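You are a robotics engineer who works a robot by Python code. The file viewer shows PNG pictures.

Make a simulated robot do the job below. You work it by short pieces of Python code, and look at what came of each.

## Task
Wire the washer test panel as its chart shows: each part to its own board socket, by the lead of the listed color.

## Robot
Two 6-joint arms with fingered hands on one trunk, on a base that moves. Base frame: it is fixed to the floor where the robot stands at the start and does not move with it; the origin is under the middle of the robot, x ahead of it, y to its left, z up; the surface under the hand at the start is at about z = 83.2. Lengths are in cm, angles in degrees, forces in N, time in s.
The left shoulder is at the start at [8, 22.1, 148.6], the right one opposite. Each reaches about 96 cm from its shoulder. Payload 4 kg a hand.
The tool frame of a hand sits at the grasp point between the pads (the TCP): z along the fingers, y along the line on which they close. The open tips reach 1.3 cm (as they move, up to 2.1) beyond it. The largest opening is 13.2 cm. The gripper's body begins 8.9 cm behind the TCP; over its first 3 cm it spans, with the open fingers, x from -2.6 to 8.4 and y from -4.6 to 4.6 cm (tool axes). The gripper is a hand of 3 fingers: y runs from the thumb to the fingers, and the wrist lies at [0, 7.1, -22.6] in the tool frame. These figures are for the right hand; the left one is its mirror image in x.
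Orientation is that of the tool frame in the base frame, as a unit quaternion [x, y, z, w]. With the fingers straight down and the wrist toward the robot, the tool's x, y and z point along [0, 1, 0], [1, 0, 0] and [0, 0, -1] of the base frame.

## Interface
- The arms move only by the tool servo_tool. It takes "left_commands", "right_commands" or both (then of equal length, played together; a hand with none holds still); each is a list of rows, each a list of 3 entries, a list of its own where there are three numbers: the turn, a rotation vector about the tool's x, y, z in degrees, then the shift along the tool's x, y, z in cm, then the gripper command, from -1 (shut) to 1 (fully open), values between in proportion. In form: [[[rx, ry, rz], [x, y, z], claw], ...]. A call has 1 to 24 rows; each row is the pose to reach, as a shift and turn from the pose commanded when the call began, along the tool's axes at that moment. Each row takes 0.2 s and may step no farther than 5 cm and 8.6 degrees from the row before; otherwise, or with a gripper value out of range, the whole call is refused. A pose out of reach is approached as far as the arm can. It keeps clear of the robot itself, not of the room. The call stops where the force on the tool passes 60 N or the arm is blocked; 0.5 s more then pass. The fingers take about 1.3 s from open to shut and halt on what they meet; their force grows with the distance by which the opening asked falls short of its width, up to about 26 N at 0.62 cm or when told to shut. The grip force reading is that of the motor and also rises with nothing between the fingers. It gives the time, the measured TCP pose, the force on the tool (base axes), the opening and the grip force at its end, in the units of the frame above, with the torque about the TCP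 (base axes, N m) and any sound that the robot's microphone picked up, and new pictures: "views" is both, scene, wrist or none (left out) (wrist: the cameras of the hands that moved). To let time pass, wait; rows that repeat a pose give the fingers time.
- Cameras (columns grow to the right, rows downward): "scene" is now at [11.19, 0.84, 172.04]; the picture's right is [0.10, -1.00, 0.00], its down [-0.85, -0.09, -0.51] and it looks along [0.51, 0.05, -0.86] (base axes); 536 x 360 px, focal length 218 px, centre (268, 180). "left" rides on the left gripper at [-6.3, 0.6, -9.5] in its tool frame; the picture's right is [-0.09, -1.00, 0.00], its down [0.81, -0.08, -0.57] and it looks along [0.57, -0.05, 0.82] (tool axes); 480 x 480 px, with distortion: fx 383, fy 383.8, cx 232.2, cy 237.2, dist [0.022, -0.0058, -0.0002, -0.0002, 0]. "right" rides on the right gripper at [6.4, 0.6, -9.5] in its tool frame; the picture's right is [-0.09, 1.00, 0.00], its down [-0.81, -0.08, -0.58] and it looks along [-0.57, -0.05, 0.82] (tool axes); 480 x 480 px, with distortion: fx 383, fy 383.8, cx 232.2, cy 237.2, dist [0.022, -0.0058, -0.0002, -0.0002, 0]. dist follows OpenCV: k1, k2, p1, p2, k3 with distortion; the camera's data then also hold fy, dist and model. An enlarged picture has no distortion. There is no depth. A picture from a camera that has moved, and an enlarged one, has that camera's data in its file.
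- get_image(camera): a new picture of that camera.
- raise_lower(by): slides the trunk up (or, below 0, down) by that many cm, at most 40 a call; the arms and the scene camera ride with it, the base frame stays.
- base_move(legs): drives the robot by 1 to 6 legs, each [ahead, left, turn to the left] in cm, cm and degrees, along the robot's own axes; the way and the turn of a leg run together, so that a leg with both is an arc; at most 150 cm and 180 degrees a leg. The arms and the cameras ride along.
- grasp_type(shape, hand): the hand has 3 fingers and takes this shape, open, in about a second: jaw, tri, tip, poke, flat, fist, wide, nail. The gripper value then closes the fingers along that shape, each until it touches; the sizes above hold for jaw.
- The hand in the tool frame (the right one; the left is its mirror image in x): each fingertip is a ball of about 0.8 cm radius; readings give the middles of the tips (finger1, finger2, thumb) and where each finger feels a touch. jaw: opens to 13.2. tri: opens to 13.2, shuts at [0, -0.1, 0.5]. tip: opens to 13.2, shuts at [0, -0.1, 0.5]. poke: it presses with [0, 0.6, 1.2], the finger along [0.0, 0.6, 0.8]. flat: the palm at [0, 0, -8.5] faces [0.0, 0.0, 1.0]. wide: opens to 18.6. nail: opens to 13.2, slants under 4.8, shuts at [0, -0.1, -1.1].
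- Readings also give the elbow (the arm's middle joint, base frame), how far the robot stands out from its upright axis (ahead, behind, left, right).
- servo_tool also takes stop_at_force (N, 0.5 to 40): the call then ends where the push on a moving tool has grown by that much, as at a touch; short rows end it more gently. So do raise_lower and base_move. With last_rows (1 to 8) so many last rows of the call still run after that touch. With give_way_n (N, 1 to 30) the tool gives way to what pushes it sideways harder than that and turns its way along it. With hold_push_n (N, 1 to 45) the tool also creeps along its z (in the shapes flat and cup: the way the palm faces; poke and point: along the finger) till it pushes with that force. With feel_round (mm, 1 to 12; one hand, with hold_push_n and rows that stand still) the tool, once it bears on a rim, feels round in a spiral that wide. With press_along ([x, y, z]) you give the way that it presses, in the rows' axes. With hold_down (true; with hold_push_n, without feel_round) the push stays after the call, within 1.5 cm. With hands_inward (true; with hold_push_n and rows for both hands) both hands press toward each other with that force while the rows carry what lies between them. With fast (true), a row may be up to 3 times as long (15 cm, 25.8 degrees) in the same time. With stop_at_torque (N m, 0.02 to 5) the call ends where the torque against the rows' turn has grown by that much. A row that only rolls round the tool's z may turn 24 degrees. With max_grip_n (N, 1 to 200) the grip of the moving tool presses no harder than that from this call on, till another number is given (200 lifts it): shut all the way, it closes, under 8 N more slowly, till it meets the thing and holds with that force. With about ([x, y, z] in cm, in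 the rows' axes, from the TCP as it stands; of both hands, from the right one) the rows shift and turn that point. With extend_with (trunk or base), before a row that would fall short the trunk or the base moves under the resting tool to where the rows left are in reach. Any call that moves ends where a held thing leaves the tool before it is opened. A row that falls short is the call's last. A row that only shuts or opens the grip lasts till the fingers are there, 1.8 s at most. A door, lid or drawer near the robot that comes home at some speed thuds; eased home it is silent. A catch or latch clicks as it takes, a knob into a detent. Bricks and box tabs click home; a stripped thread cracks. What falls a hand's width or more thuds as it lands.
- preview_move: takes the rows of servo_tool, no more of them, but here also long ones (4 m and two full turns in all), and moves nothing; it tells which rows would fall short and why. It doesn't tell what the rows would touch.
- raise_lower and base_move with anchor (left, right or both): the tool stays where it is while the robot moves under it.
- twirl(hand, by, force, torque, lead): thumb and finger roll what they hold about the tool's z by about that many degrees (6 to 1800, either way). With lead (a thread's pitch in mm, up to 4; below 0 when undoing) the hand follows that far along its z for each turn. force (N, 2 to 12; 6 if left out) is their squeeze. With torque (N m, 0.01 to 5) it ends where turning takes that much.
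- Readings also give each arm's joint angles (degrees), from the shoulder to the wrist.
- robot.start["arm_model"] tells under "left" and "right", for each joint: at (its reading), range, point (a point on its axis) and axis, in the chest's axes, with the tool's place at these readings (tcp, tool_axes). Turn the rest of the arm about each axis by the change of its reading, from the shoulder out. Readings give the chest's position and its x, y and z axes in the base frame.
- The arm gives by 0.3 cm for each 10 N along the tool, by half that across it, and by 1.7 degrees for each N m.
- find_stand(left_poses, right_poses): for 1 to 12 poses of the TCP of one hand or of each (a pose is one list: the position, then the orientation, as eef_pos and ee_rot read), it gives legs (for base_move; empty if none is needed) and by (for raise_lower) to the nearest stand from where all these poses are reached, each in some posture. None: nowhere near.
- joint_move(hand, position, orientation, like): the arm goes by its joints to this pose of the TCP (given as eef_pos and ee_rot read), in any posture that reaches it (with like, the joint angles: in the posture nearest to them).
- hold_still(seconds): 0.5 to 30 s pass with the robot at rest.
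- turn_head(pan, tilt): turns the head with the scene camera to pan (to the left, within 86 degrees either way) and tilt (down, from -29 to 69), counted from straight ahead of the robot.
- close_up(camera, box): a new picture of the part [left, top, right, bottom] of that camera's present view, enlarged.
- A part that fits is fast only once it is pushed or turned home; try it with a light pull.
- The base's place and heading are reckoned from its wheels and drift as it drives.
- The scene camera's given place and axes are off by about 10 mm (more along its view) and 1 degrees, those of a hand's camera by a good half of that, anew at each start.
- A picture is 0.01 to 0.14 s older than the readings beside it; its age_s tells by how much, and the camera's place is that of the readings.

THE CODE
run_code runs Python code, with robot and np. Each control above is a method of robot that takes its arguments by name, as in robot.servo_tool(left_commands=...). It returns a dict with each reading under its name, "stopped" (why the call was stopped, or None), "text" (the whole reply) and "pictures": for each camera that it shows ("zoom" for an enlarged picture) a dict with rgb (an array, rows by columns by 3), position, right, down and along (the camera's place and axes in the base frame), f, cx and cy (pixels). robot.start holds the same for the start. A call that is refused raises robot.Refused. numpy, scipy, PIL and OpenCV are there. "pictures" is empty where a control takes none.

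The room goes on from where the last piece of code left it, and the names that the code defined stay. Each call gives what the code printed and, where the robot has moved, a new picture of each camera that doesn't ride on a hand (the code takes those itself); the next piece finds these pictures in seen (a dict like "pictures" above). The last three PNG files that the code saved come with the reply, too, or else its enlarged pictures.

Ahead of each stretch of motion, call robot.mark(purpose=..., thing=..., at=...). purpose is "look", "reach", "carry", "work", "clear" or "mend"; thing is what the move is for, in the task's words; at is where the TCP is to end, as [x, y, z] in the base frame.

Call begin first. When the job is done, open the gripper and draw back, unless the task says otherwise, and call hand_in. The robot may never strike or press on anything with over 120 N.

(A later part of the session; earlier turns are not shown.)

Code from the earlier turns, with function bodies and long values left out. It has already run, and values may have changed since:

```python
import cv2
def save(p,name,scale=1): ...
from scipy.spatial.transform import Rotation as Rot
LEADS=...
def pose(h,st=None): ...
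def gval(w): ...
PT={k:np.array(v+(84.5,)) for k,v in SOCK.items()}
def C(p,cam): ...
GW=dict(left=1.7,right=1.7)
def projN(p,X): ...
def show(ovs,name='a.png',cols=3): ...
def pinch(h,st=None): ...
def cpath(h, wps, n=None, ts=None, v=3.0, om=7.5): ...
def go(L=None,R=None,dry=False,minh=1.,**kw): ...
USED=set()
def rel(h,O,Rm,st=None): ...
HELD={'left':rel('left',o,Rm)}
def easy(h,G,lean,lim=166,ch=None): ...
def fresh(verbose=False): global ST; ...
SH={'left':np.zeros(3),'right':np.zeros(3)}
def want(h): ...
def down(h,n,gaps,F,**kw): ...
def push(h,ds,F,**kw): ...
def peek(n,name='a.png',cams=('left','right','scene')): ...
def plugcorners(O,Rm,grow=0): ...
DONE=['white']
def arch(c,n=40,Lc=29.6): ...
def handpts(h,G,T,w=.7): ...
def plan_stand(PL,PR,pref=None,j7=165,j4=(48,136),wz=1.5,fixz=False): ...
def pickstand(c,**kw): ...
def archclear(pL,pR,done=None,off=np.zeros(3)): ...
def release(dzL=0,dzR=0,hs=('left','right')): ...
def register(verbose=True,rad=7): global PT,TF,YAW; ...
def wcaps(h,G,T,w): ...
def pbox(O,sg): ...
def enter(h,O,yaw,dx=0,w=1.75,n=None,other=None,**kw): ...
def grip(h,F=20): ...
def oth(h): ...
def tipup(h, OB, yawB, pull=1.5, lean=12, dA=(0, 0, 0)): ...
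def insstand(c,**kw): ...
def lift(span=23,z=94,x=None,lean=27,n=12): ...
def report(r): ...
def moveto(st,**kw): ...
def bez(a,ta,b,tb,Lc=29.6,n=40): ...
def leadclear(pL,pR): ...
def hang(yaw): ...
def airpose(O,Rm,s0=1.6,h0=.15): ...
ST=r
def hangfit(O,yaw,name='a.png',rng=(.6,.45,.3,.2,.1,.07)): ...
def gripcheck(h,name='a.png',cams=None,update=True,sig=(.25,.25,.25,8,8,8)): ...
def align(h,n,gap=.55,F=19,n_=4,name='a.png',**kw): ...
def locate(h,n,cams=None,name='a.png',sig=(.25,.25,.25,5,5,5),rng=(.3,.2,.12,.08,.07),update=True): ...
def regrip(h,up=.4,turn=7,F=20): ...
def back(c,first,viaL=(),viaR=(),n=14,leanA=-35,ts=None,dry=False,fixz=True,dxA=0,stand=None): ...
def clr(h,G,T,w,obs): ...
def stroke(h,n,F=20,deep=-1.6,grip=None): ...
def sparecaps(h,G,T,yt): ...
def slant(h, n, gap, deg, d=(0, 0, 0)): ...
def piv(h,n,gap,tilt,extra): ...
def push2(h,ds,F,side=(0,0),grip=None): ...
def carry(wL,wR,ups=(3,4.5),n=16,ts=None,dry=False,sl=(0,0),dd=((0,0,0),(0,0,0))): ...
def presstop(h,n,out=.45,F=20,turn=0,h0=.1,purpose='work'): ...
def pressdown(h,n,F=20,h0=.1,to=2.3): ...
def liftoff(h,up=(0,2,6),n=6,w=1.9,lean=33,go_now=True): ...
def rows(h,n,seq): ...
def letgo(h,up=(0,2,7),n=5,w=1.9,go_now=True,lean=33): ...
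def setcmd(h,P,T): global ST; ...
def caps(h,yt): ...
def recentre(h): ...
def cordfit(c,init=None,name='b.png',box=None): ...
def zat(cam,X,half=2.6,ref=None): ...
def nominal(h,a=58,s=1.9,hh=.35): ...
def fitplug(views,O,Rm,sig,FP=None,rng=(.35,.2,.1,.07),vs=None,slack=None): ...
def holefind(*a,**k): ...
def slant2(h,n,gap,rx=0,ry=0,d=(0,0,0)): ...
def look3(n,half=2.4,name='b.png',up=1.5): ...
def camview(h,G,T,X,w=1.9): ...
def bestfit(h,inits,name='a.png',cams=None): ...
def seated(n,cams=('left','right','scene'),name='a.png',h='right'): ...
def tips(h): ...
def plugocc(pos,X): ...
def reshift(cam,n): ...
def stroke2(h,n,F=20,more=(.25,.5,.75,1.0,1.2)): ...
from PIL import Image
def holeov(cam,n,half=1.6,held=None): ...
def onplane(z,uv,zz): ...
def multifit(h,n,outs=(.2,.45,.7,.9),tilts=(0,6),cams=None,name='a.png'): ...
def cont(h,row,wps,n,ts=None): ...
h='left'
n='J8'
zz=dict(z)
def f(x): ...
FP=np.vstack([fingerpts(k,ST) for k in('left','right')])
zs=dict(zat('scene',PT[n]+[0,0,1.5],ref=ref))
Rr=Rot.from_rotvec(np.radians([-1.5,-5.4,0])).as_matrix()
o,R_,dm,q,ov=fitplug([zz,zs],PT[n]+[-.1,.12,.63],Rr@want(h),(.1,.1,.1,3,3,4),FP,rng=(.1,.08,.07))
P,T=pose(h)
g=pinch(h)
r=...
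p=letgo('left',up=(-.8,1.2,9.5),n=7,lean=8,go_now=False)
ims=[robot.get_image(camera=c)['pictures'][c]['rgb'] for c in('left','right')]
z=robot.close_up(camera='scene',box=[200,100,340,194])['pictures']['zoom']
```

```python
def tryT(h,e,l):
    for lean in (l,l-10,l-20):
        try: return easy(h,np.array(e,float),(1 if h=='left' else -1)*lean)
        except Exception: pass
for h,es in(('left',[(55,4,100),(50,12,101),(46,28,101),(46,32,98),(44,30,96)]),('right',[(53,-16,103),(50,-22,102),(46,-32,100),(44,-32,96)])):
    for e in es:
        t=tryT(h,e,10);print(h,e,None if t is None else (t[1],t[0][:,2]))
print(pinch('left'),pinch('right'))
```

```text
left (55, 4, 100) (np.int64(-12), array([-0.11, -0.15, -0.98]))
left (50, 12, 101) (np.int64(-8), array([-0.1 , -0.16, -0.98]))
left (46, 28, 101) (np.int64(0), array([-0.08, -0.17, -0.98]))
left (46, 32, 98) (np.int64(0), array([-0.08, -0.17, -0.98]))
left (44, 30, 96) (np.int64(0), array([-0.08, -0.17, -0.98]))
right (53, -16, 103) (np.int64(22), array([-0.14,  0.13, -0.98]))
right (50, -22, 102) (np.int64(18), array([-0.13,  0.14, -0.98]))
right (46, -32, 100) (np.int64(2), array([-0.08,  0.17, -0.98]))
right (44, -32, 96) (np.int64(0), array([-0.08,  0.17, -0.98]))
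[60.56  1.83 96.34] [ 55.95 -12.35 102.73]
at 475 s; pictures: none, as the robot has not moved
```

```python
WL=[((55,2.8,100),8,1.9),((47,12,102),10,5),((43,30,102),12,13.2)];WR=[((52,-15,103.5),16,1.9),((47,-21,103),14,5),((43,-33,102),12,13.2)]
pL=cpath('left',[(np.array(g,float),tryT('left',g,l)[0],w) for g,l,w in WL],n=15,ts=[.25,.56,1]);pR=cpath('right',[(np.array(g,float),tryT('right',g,l)[0],w) for g,l,w in WR],n=15,ts=[.25,.56,1])
archclear(pL,pR,done=[c for c in DONE if c!='orange']);go(pL,pR,dry=True)
robot.mark(purpose='clear',thing='wired test panel',at=pL[-1][0].tolist())
r=go(pL,pR,quiet=True);fresh();report(r)
for nm,box in(('a.png',[170,105,260,175]),('b.png',[225,110,305,180]),('c.png',[270,115,350,185])):
    save(robot.close_up(camera='scene',box=box)['pictures']['zoom'],nm,2)
```

```text
arches [('left', (np.float64(2.0), 'green', 0)), ('right', (np.float64(6.0), 'white', 0))]
n=15 hands 10.1 chart 20.1 span 17.0-64.0 | left step [3.1 3.3] J4 106..132 J6>-124 J7<166 | right step [2.2 4.2] J4 108..134 J6>-123 J7<166 NOT OK
Traceback (most recent call last):
  File "code261", line 3, in <module>
    archclear(pL,pR,done=[c for c in DONE if c!='orange']);go(pL,pR,dry=True)
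                                                           ~~^^^^^^^^^^^^^^^^
  File "code28", line 40, in go
    if not ok: raise RuntimeError('path refused')
               ^^^^^^^^^^^^^^^^^^^^^^^^^^^^^^^^^^
RuntimeError: path refused
at 475 s; pictures: none, as the robot has not moved
```

```python
WL=[((55,2.8,99),10,1.9),((48,12,99),20,4),((45,32,98),30,13.2)];WR=[((52.5,-15,102),20,1.9),((48,-22,100),25,4),((45,-35,98),30,13.2)]
pL=cpath('left',[(np.array(g,float),tryT('left',g,l)[0],w) for g,l,w in WL],n=15,ts=[.25,.54,1]);pR=cpath('right',[(np.array(g,float),tryT('right',g,l)[0],w) for g,l,w in WR],n=15,ts=[.25,.54,1])
archclear(pL,pR,done=[c for c in DONE if c!='orange']);archclear(pL[4:],pR[4:],done=[c for c in DONE if c!='orange']);go(pL,pR,dry=True)
robot.mark(purpose='clear',thing='wired test panel',at=pL[-1][0].tolist())
r=go(pL,pR,quiet=True);fresh();report(r)
for nm,box in(('a.png',[170,110,260,170]),('b.png',[222,118,312,178]),('c.png',[270,120,350,174])):
    save(robot.close_up(camera='scene',box=box)['pictures']['zoom'],nm,2)
```

```text
arches [('left', (np.float64(1.9), 'green', 0)), ('right', (np.float64(5.7), 'white', 0))]
arches [('left', (np.float64(8.1), 'green', 0)), ('right', (np.float64(8.3), 'white', 0))]
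n=15 hands 10.0 chart 20.0 span 16.8-68.2 | left step [3.3 2.8] J4 106..124 J6>-116 J7<166 | right step [2.2 4.5] J4 107..122 J6>-113 J7<166 NOT OK
Traceback (most recent call last):
  File "code262", line 3, in <module>
    archclear(pL,pR,done=[c for c in DONE if c!='orange']);archclear(pL[4:],pR[4:],done=[c for c in DONE if c!='orange']);go(pL,pR,dry=True)
                                                                                                                          ~~^^^^^^^^^^^^^^^^
  File "code28", line 40, in go
    if not ok: raise RuntimeError('path refused')
               ^^^^^^^^^^^^^^^^^^^^^^^^^^^^^^^^^^
RuntimeError: path refused
at 475 s; pictures: none, as the robot has not moved
```

```python
WL=[((55,2.8,99),10,1.9),((49.5,12,98.5),22,4),((47.5,32,97),30,13.2)];WR=[((53,-15,102),20,1.9),((49.5,-22,100),25,4),((47.5,-35,97),30,13.2)]
pL=cpath('left',[(np.array(g,float),tryT('left',g,l)[0],w) for g,l,w in WL],n=15,ts=[.25,.54,1]);pR=cpath('right',[(np.array(g,float),tryT('right',g,l)[0],w) for g,l,w in WR],n=15,ts=[.25,.54,1])
archclear(pL[3:],pR[3:],done=[c for c in DONE if c!='orange']);go(pL,pR,dry=True)
robot.mark(purpose='clear',thing='wired test panel',at=pL[-1][0].tolist())
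r=go(pL,pR,quiet=True);fresh();report(r)
for nm,box in(('a.png',[170,110,260,170]),('b.png',[222,118,312,178]),('c.png',[270,120,350,174])):
    save(robot.close_up(camera='scene',box=box)['pictures']['zoom'],nm,2)
```

```text
arches [('left', (np.float64(6.2), 'green', 0)), ('right', (np.float64(7.1), 'white', 0))]
n=15 hands 10.1 chart 20.1 span 16.7-68.2 | left step [3.3 3.6] J4 105..121 J6>-113 J7<166 | right step [2.1 4.5] J4 107..119 J6>-111 J7<166 
n=15 hands 10.1 chart 20.1 span 16.7-68.2 | left step [3.3 3.6] J4 105..121 J6>-113 J7<166 | right step [2.1 4.5] J4 107..119 J6>-111 J7<166 
None {'left': (13.22, 0.0, [0.0, -0.5, -0.1]), 'right': (13.2, 0.1, [0.2, -0.1, 0.6])} []
at 479 s; pictures: scene, a.png, b.png, c.png
```

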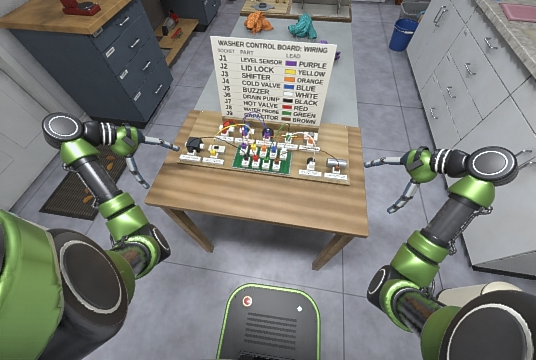

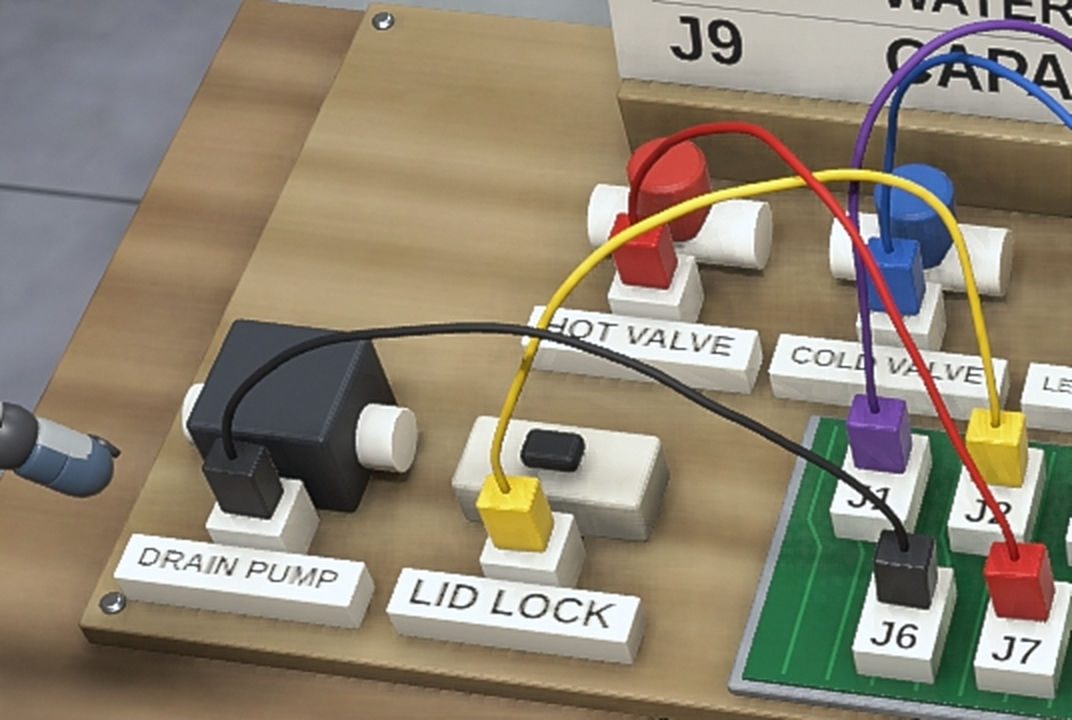

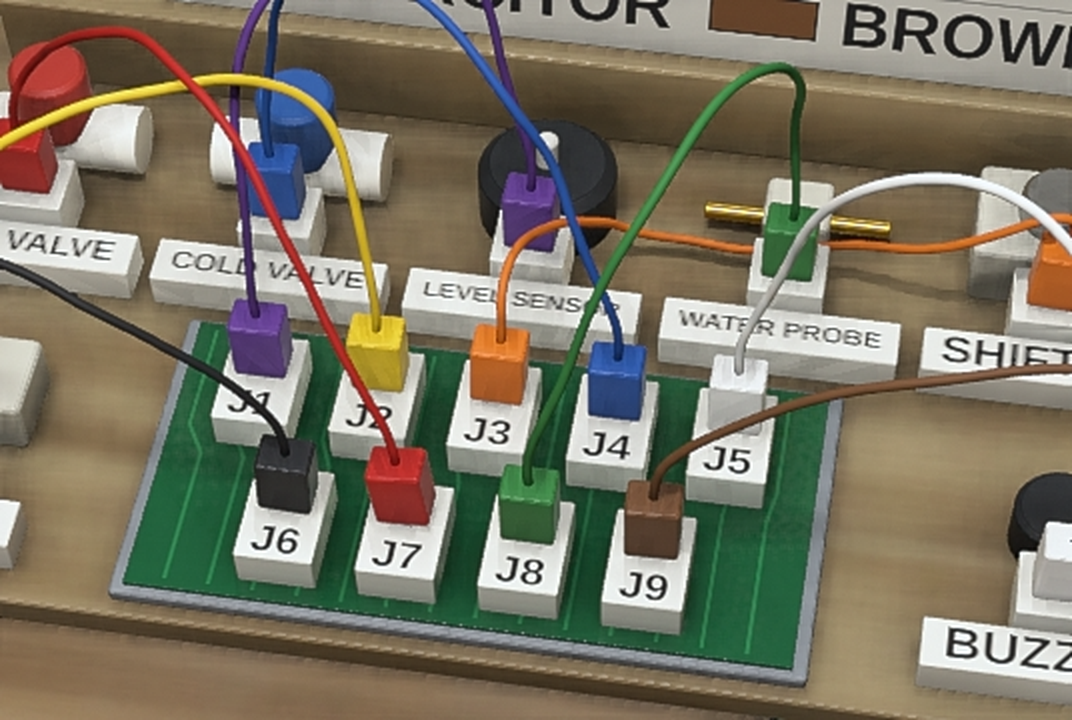

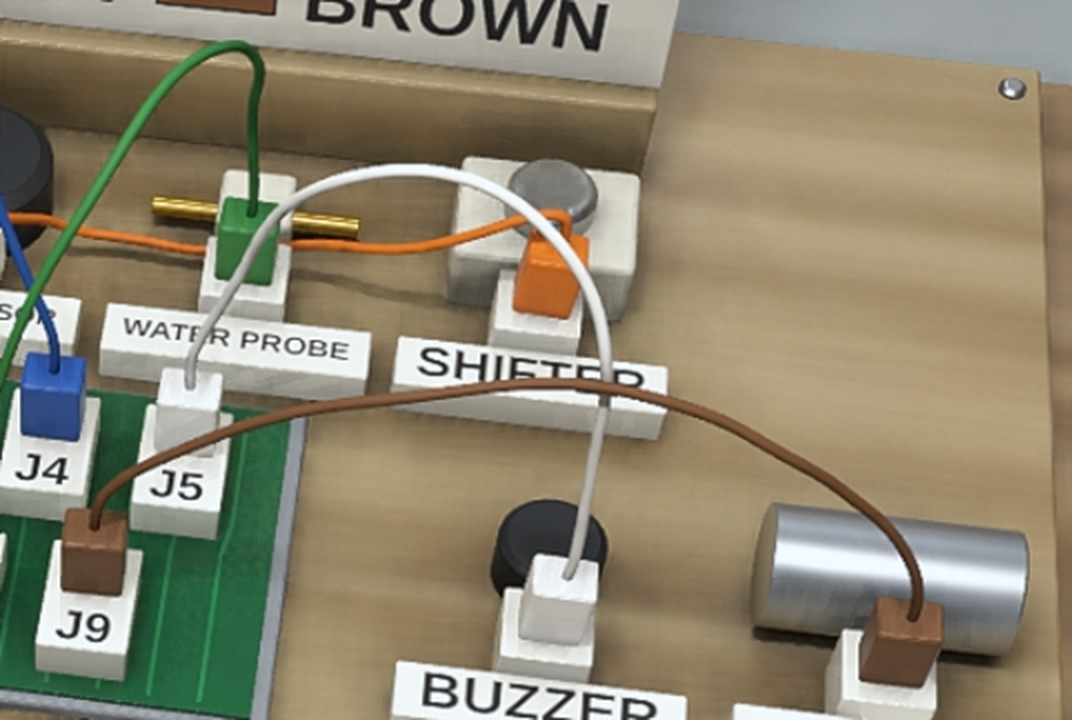

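```python
save(robot.close_up(camera='scene',box=[200,32,346,130])['pictures']['zoom'],'a.png',2)
ref=robot.get_image(camera='scene')['pictures']['scene'];tiles=[]
for c,(a,b) in LEADS.items():
    for n in(a,b):
        z=dict(zat('scene',PT[n]+[0,0,1.2],ref=ref));z['position']=z['position']+SH['scene'];res=[]
        for out in(.05,.45):
            o,R_,dm,q,ov=fitplug([z],PT[n]+[0,0,out],want('right'),(.005,.1,.3,2,.5,2),np.array([[0,0,0,.1]]) if FP.shape[1]==4 else np.zeros((1,3)),rng=(.2,.12,.08,.07));res.append((q[0]*q[1],o-PT[n],q))
        s,d,q=max(res,key=lambda x:x[0]);print(c,n,'shoulder over socket',d.round(2),np.round(q,2))
        u=projN(z,(PT[n]+[0,0,.6])[None])[0].astype(int);im=np.asarray(z['rgb']).astype('uint8');tiles.append(cv2.resize(im[u[1]-40:u[1]+40,u[0]-40:u[0]+40],(240,240),interpolation=cv2.INTER_CUBIC))
Image.fromarray(np.vstack([np.hstack(tiles[i:i+6]) for i in(0,6,12)])).save('b.png')
```

```text
white J5 shoulder over socket [-0.    0.01 -0.1 ] [ 0.66 77.  ]
white buzz shoulder over socket [-0.    0.   -0.13] [ 0.62 72.  ]
blue cold shoulder over socket [ 0.   -0.11  0.29] [ 0.78 77.  ]
blue J4 shoulder over socket [ 0.   -0.03  0.02] [ 0.86 72.  ]
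yellow lid shoulder over socket [ 0.   -0.05  0.26] [ 0.86 79.  ]
yellow J2 shoulder over socket [-0.    0.01  0.  ] [ 0.69 80.  ]
orange J3 shoulder over socket [ 0.   -0.08  0.2 ] [ 0.86 83.  ]
orange shifter shoulder over socket [-0.   -0.1  -0.06] [ 0.59 80.  ]
purple J1 shoulder over socket [ 0.   -0.07  0.17] [ 0.87 76.  ]
purple level shoulder over socket [-0.   -0.09  0.01] [ 0.81 81.  ]
green J8 shoulder over socket [ 0.   -0.03  0.01] [ 0.82 72.  ]
green water shoulder over socket [ 0.   -0.04 -0.  ] [ 0.83 81.  ]
brown J9 shoulder over socket [-0.    0.02 -0.02] [ 0.71 78.  ]
brown cap shoulder over socket [ 0.   -0.01 -0.17] [ 0.79 80.  ]
black drain shoulder over socket [ 0.   -0.17  0.35] [ 0.61 82.  ]
black J6 shoulder over socket [ 0.   -0.06  0.06] [ 0.76 74.  ]
red hot shoulder over socket [ 0.   -0.12  0.16] [ 0.77 74.  ]
red J7 shoulder over socket [-0.    0.06  0.17] [ 0.85 80.  ]
at 479 s; pictures: a.png, b.png
```

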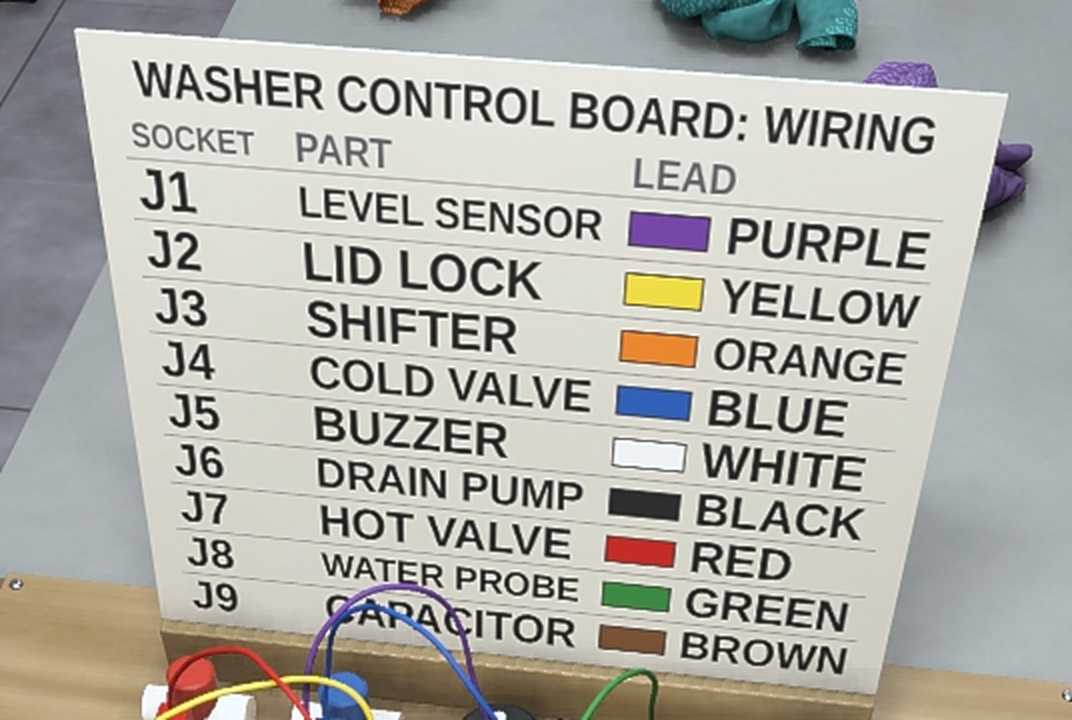

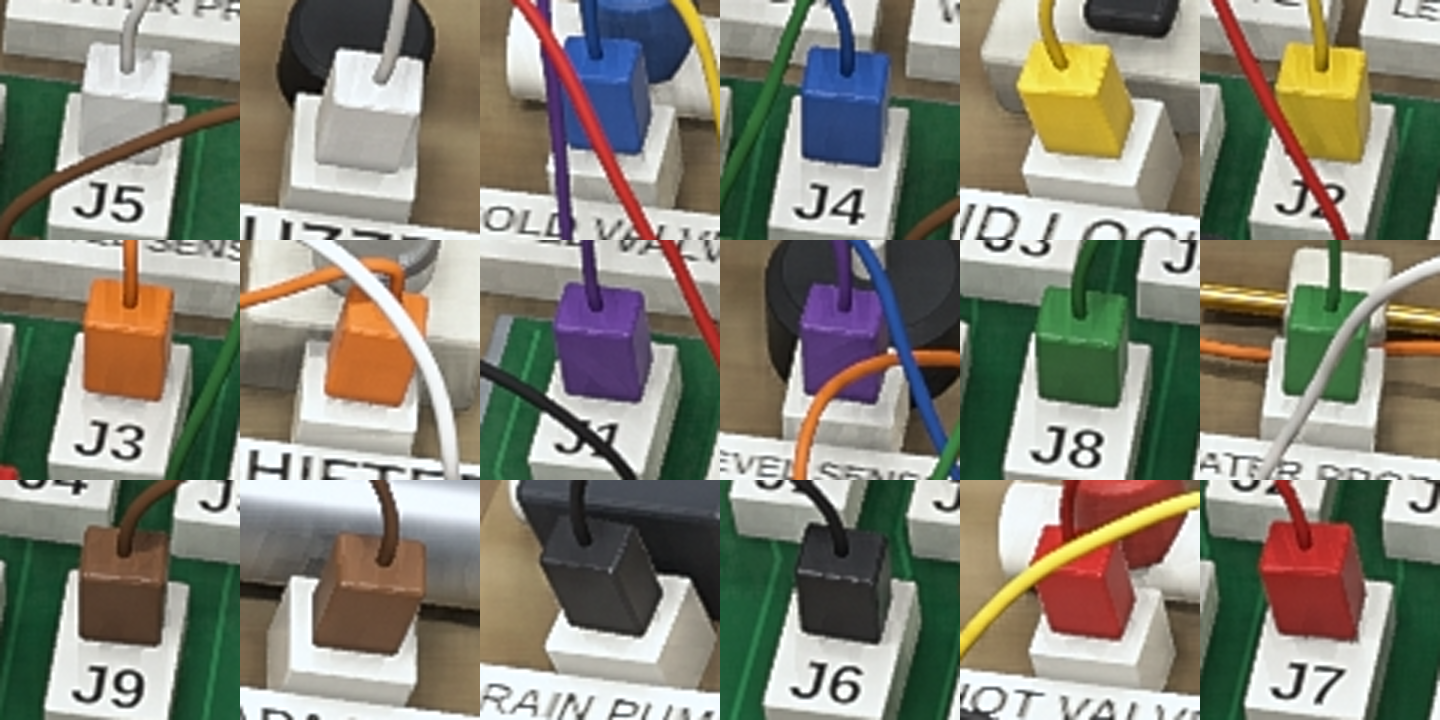

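```python
tiles=[]
for cam in('left','right'):
    p=robot.get_image(camera=cam)['pictures'][cam];tiles.append(np.asarray(p['rgb']).astype('uint8'))
    q=C(p,cam);print(cam,{n:projN(q,(PT[n]+[0,0,.5])[None])[0].round().tolist() for n in PT})
Image.fromarray(np.hstack(tiles)).save('a.png')
```

```text
left {'J1': [543.0, 147.0], 'J2': [526.0, 172.0], 'J3': [512.0, 193.0], 'J4': [500.0, 210.0], 'J5': [491.0, 224.0], 'J6': [464.0, 178.0], 'J7': [455.0, 199.0], 'J8': [449.0, 216.0], 'J9': [443.0, 230.0], 'hot': [768.0, -3.0], 'cold': [658.0, 109.0], 'level': [596.0, 172.0], 'water': [556.0, 212.0], 'shifter': [529.0, 240.0], 'lid': [513.0, 68.0], 'drain': [595.0, -125.0], 'buzz': [432.0, 263.0], 'cap': [425.0, 280.0]}
right {'J1': [-21.0, 244.0], 'J2': [-27.0, 233.0], 'J3': [-33.0, 221.0], 'J4': [-41.0, 206.0], 'J5': [-50.0, 188.0], 'J6': [23.0, 250.0], 'J7': [20.0, 240.0], 'J8': [17.0, 227.0], 'J9': [14.0, 213.0], 'hot': [-63.0, 255.0], 'cold': [-81.0, 232.0], 'level': [-107.0, 202.0], 'water': [-143.0, 158.0], 'shifter': [-202.0, 88.0], 'lid': [27.0, 276.0], 'drain': [30.0, 290.0], 'buzz': [-7.0, 142.0], 'cap': [-32.0, 43.0]}
at 479 s; pictures: a.png
```

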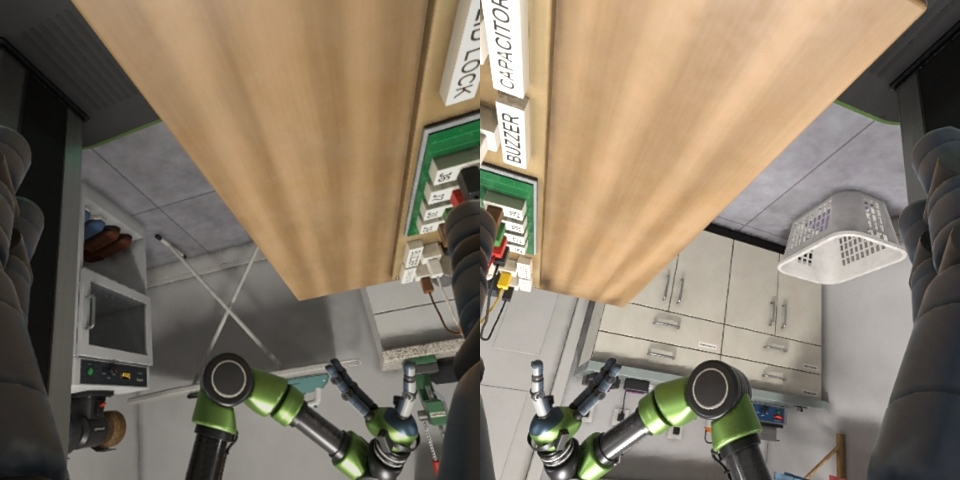

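Request:
hand_in()

```text
Handed in.
```

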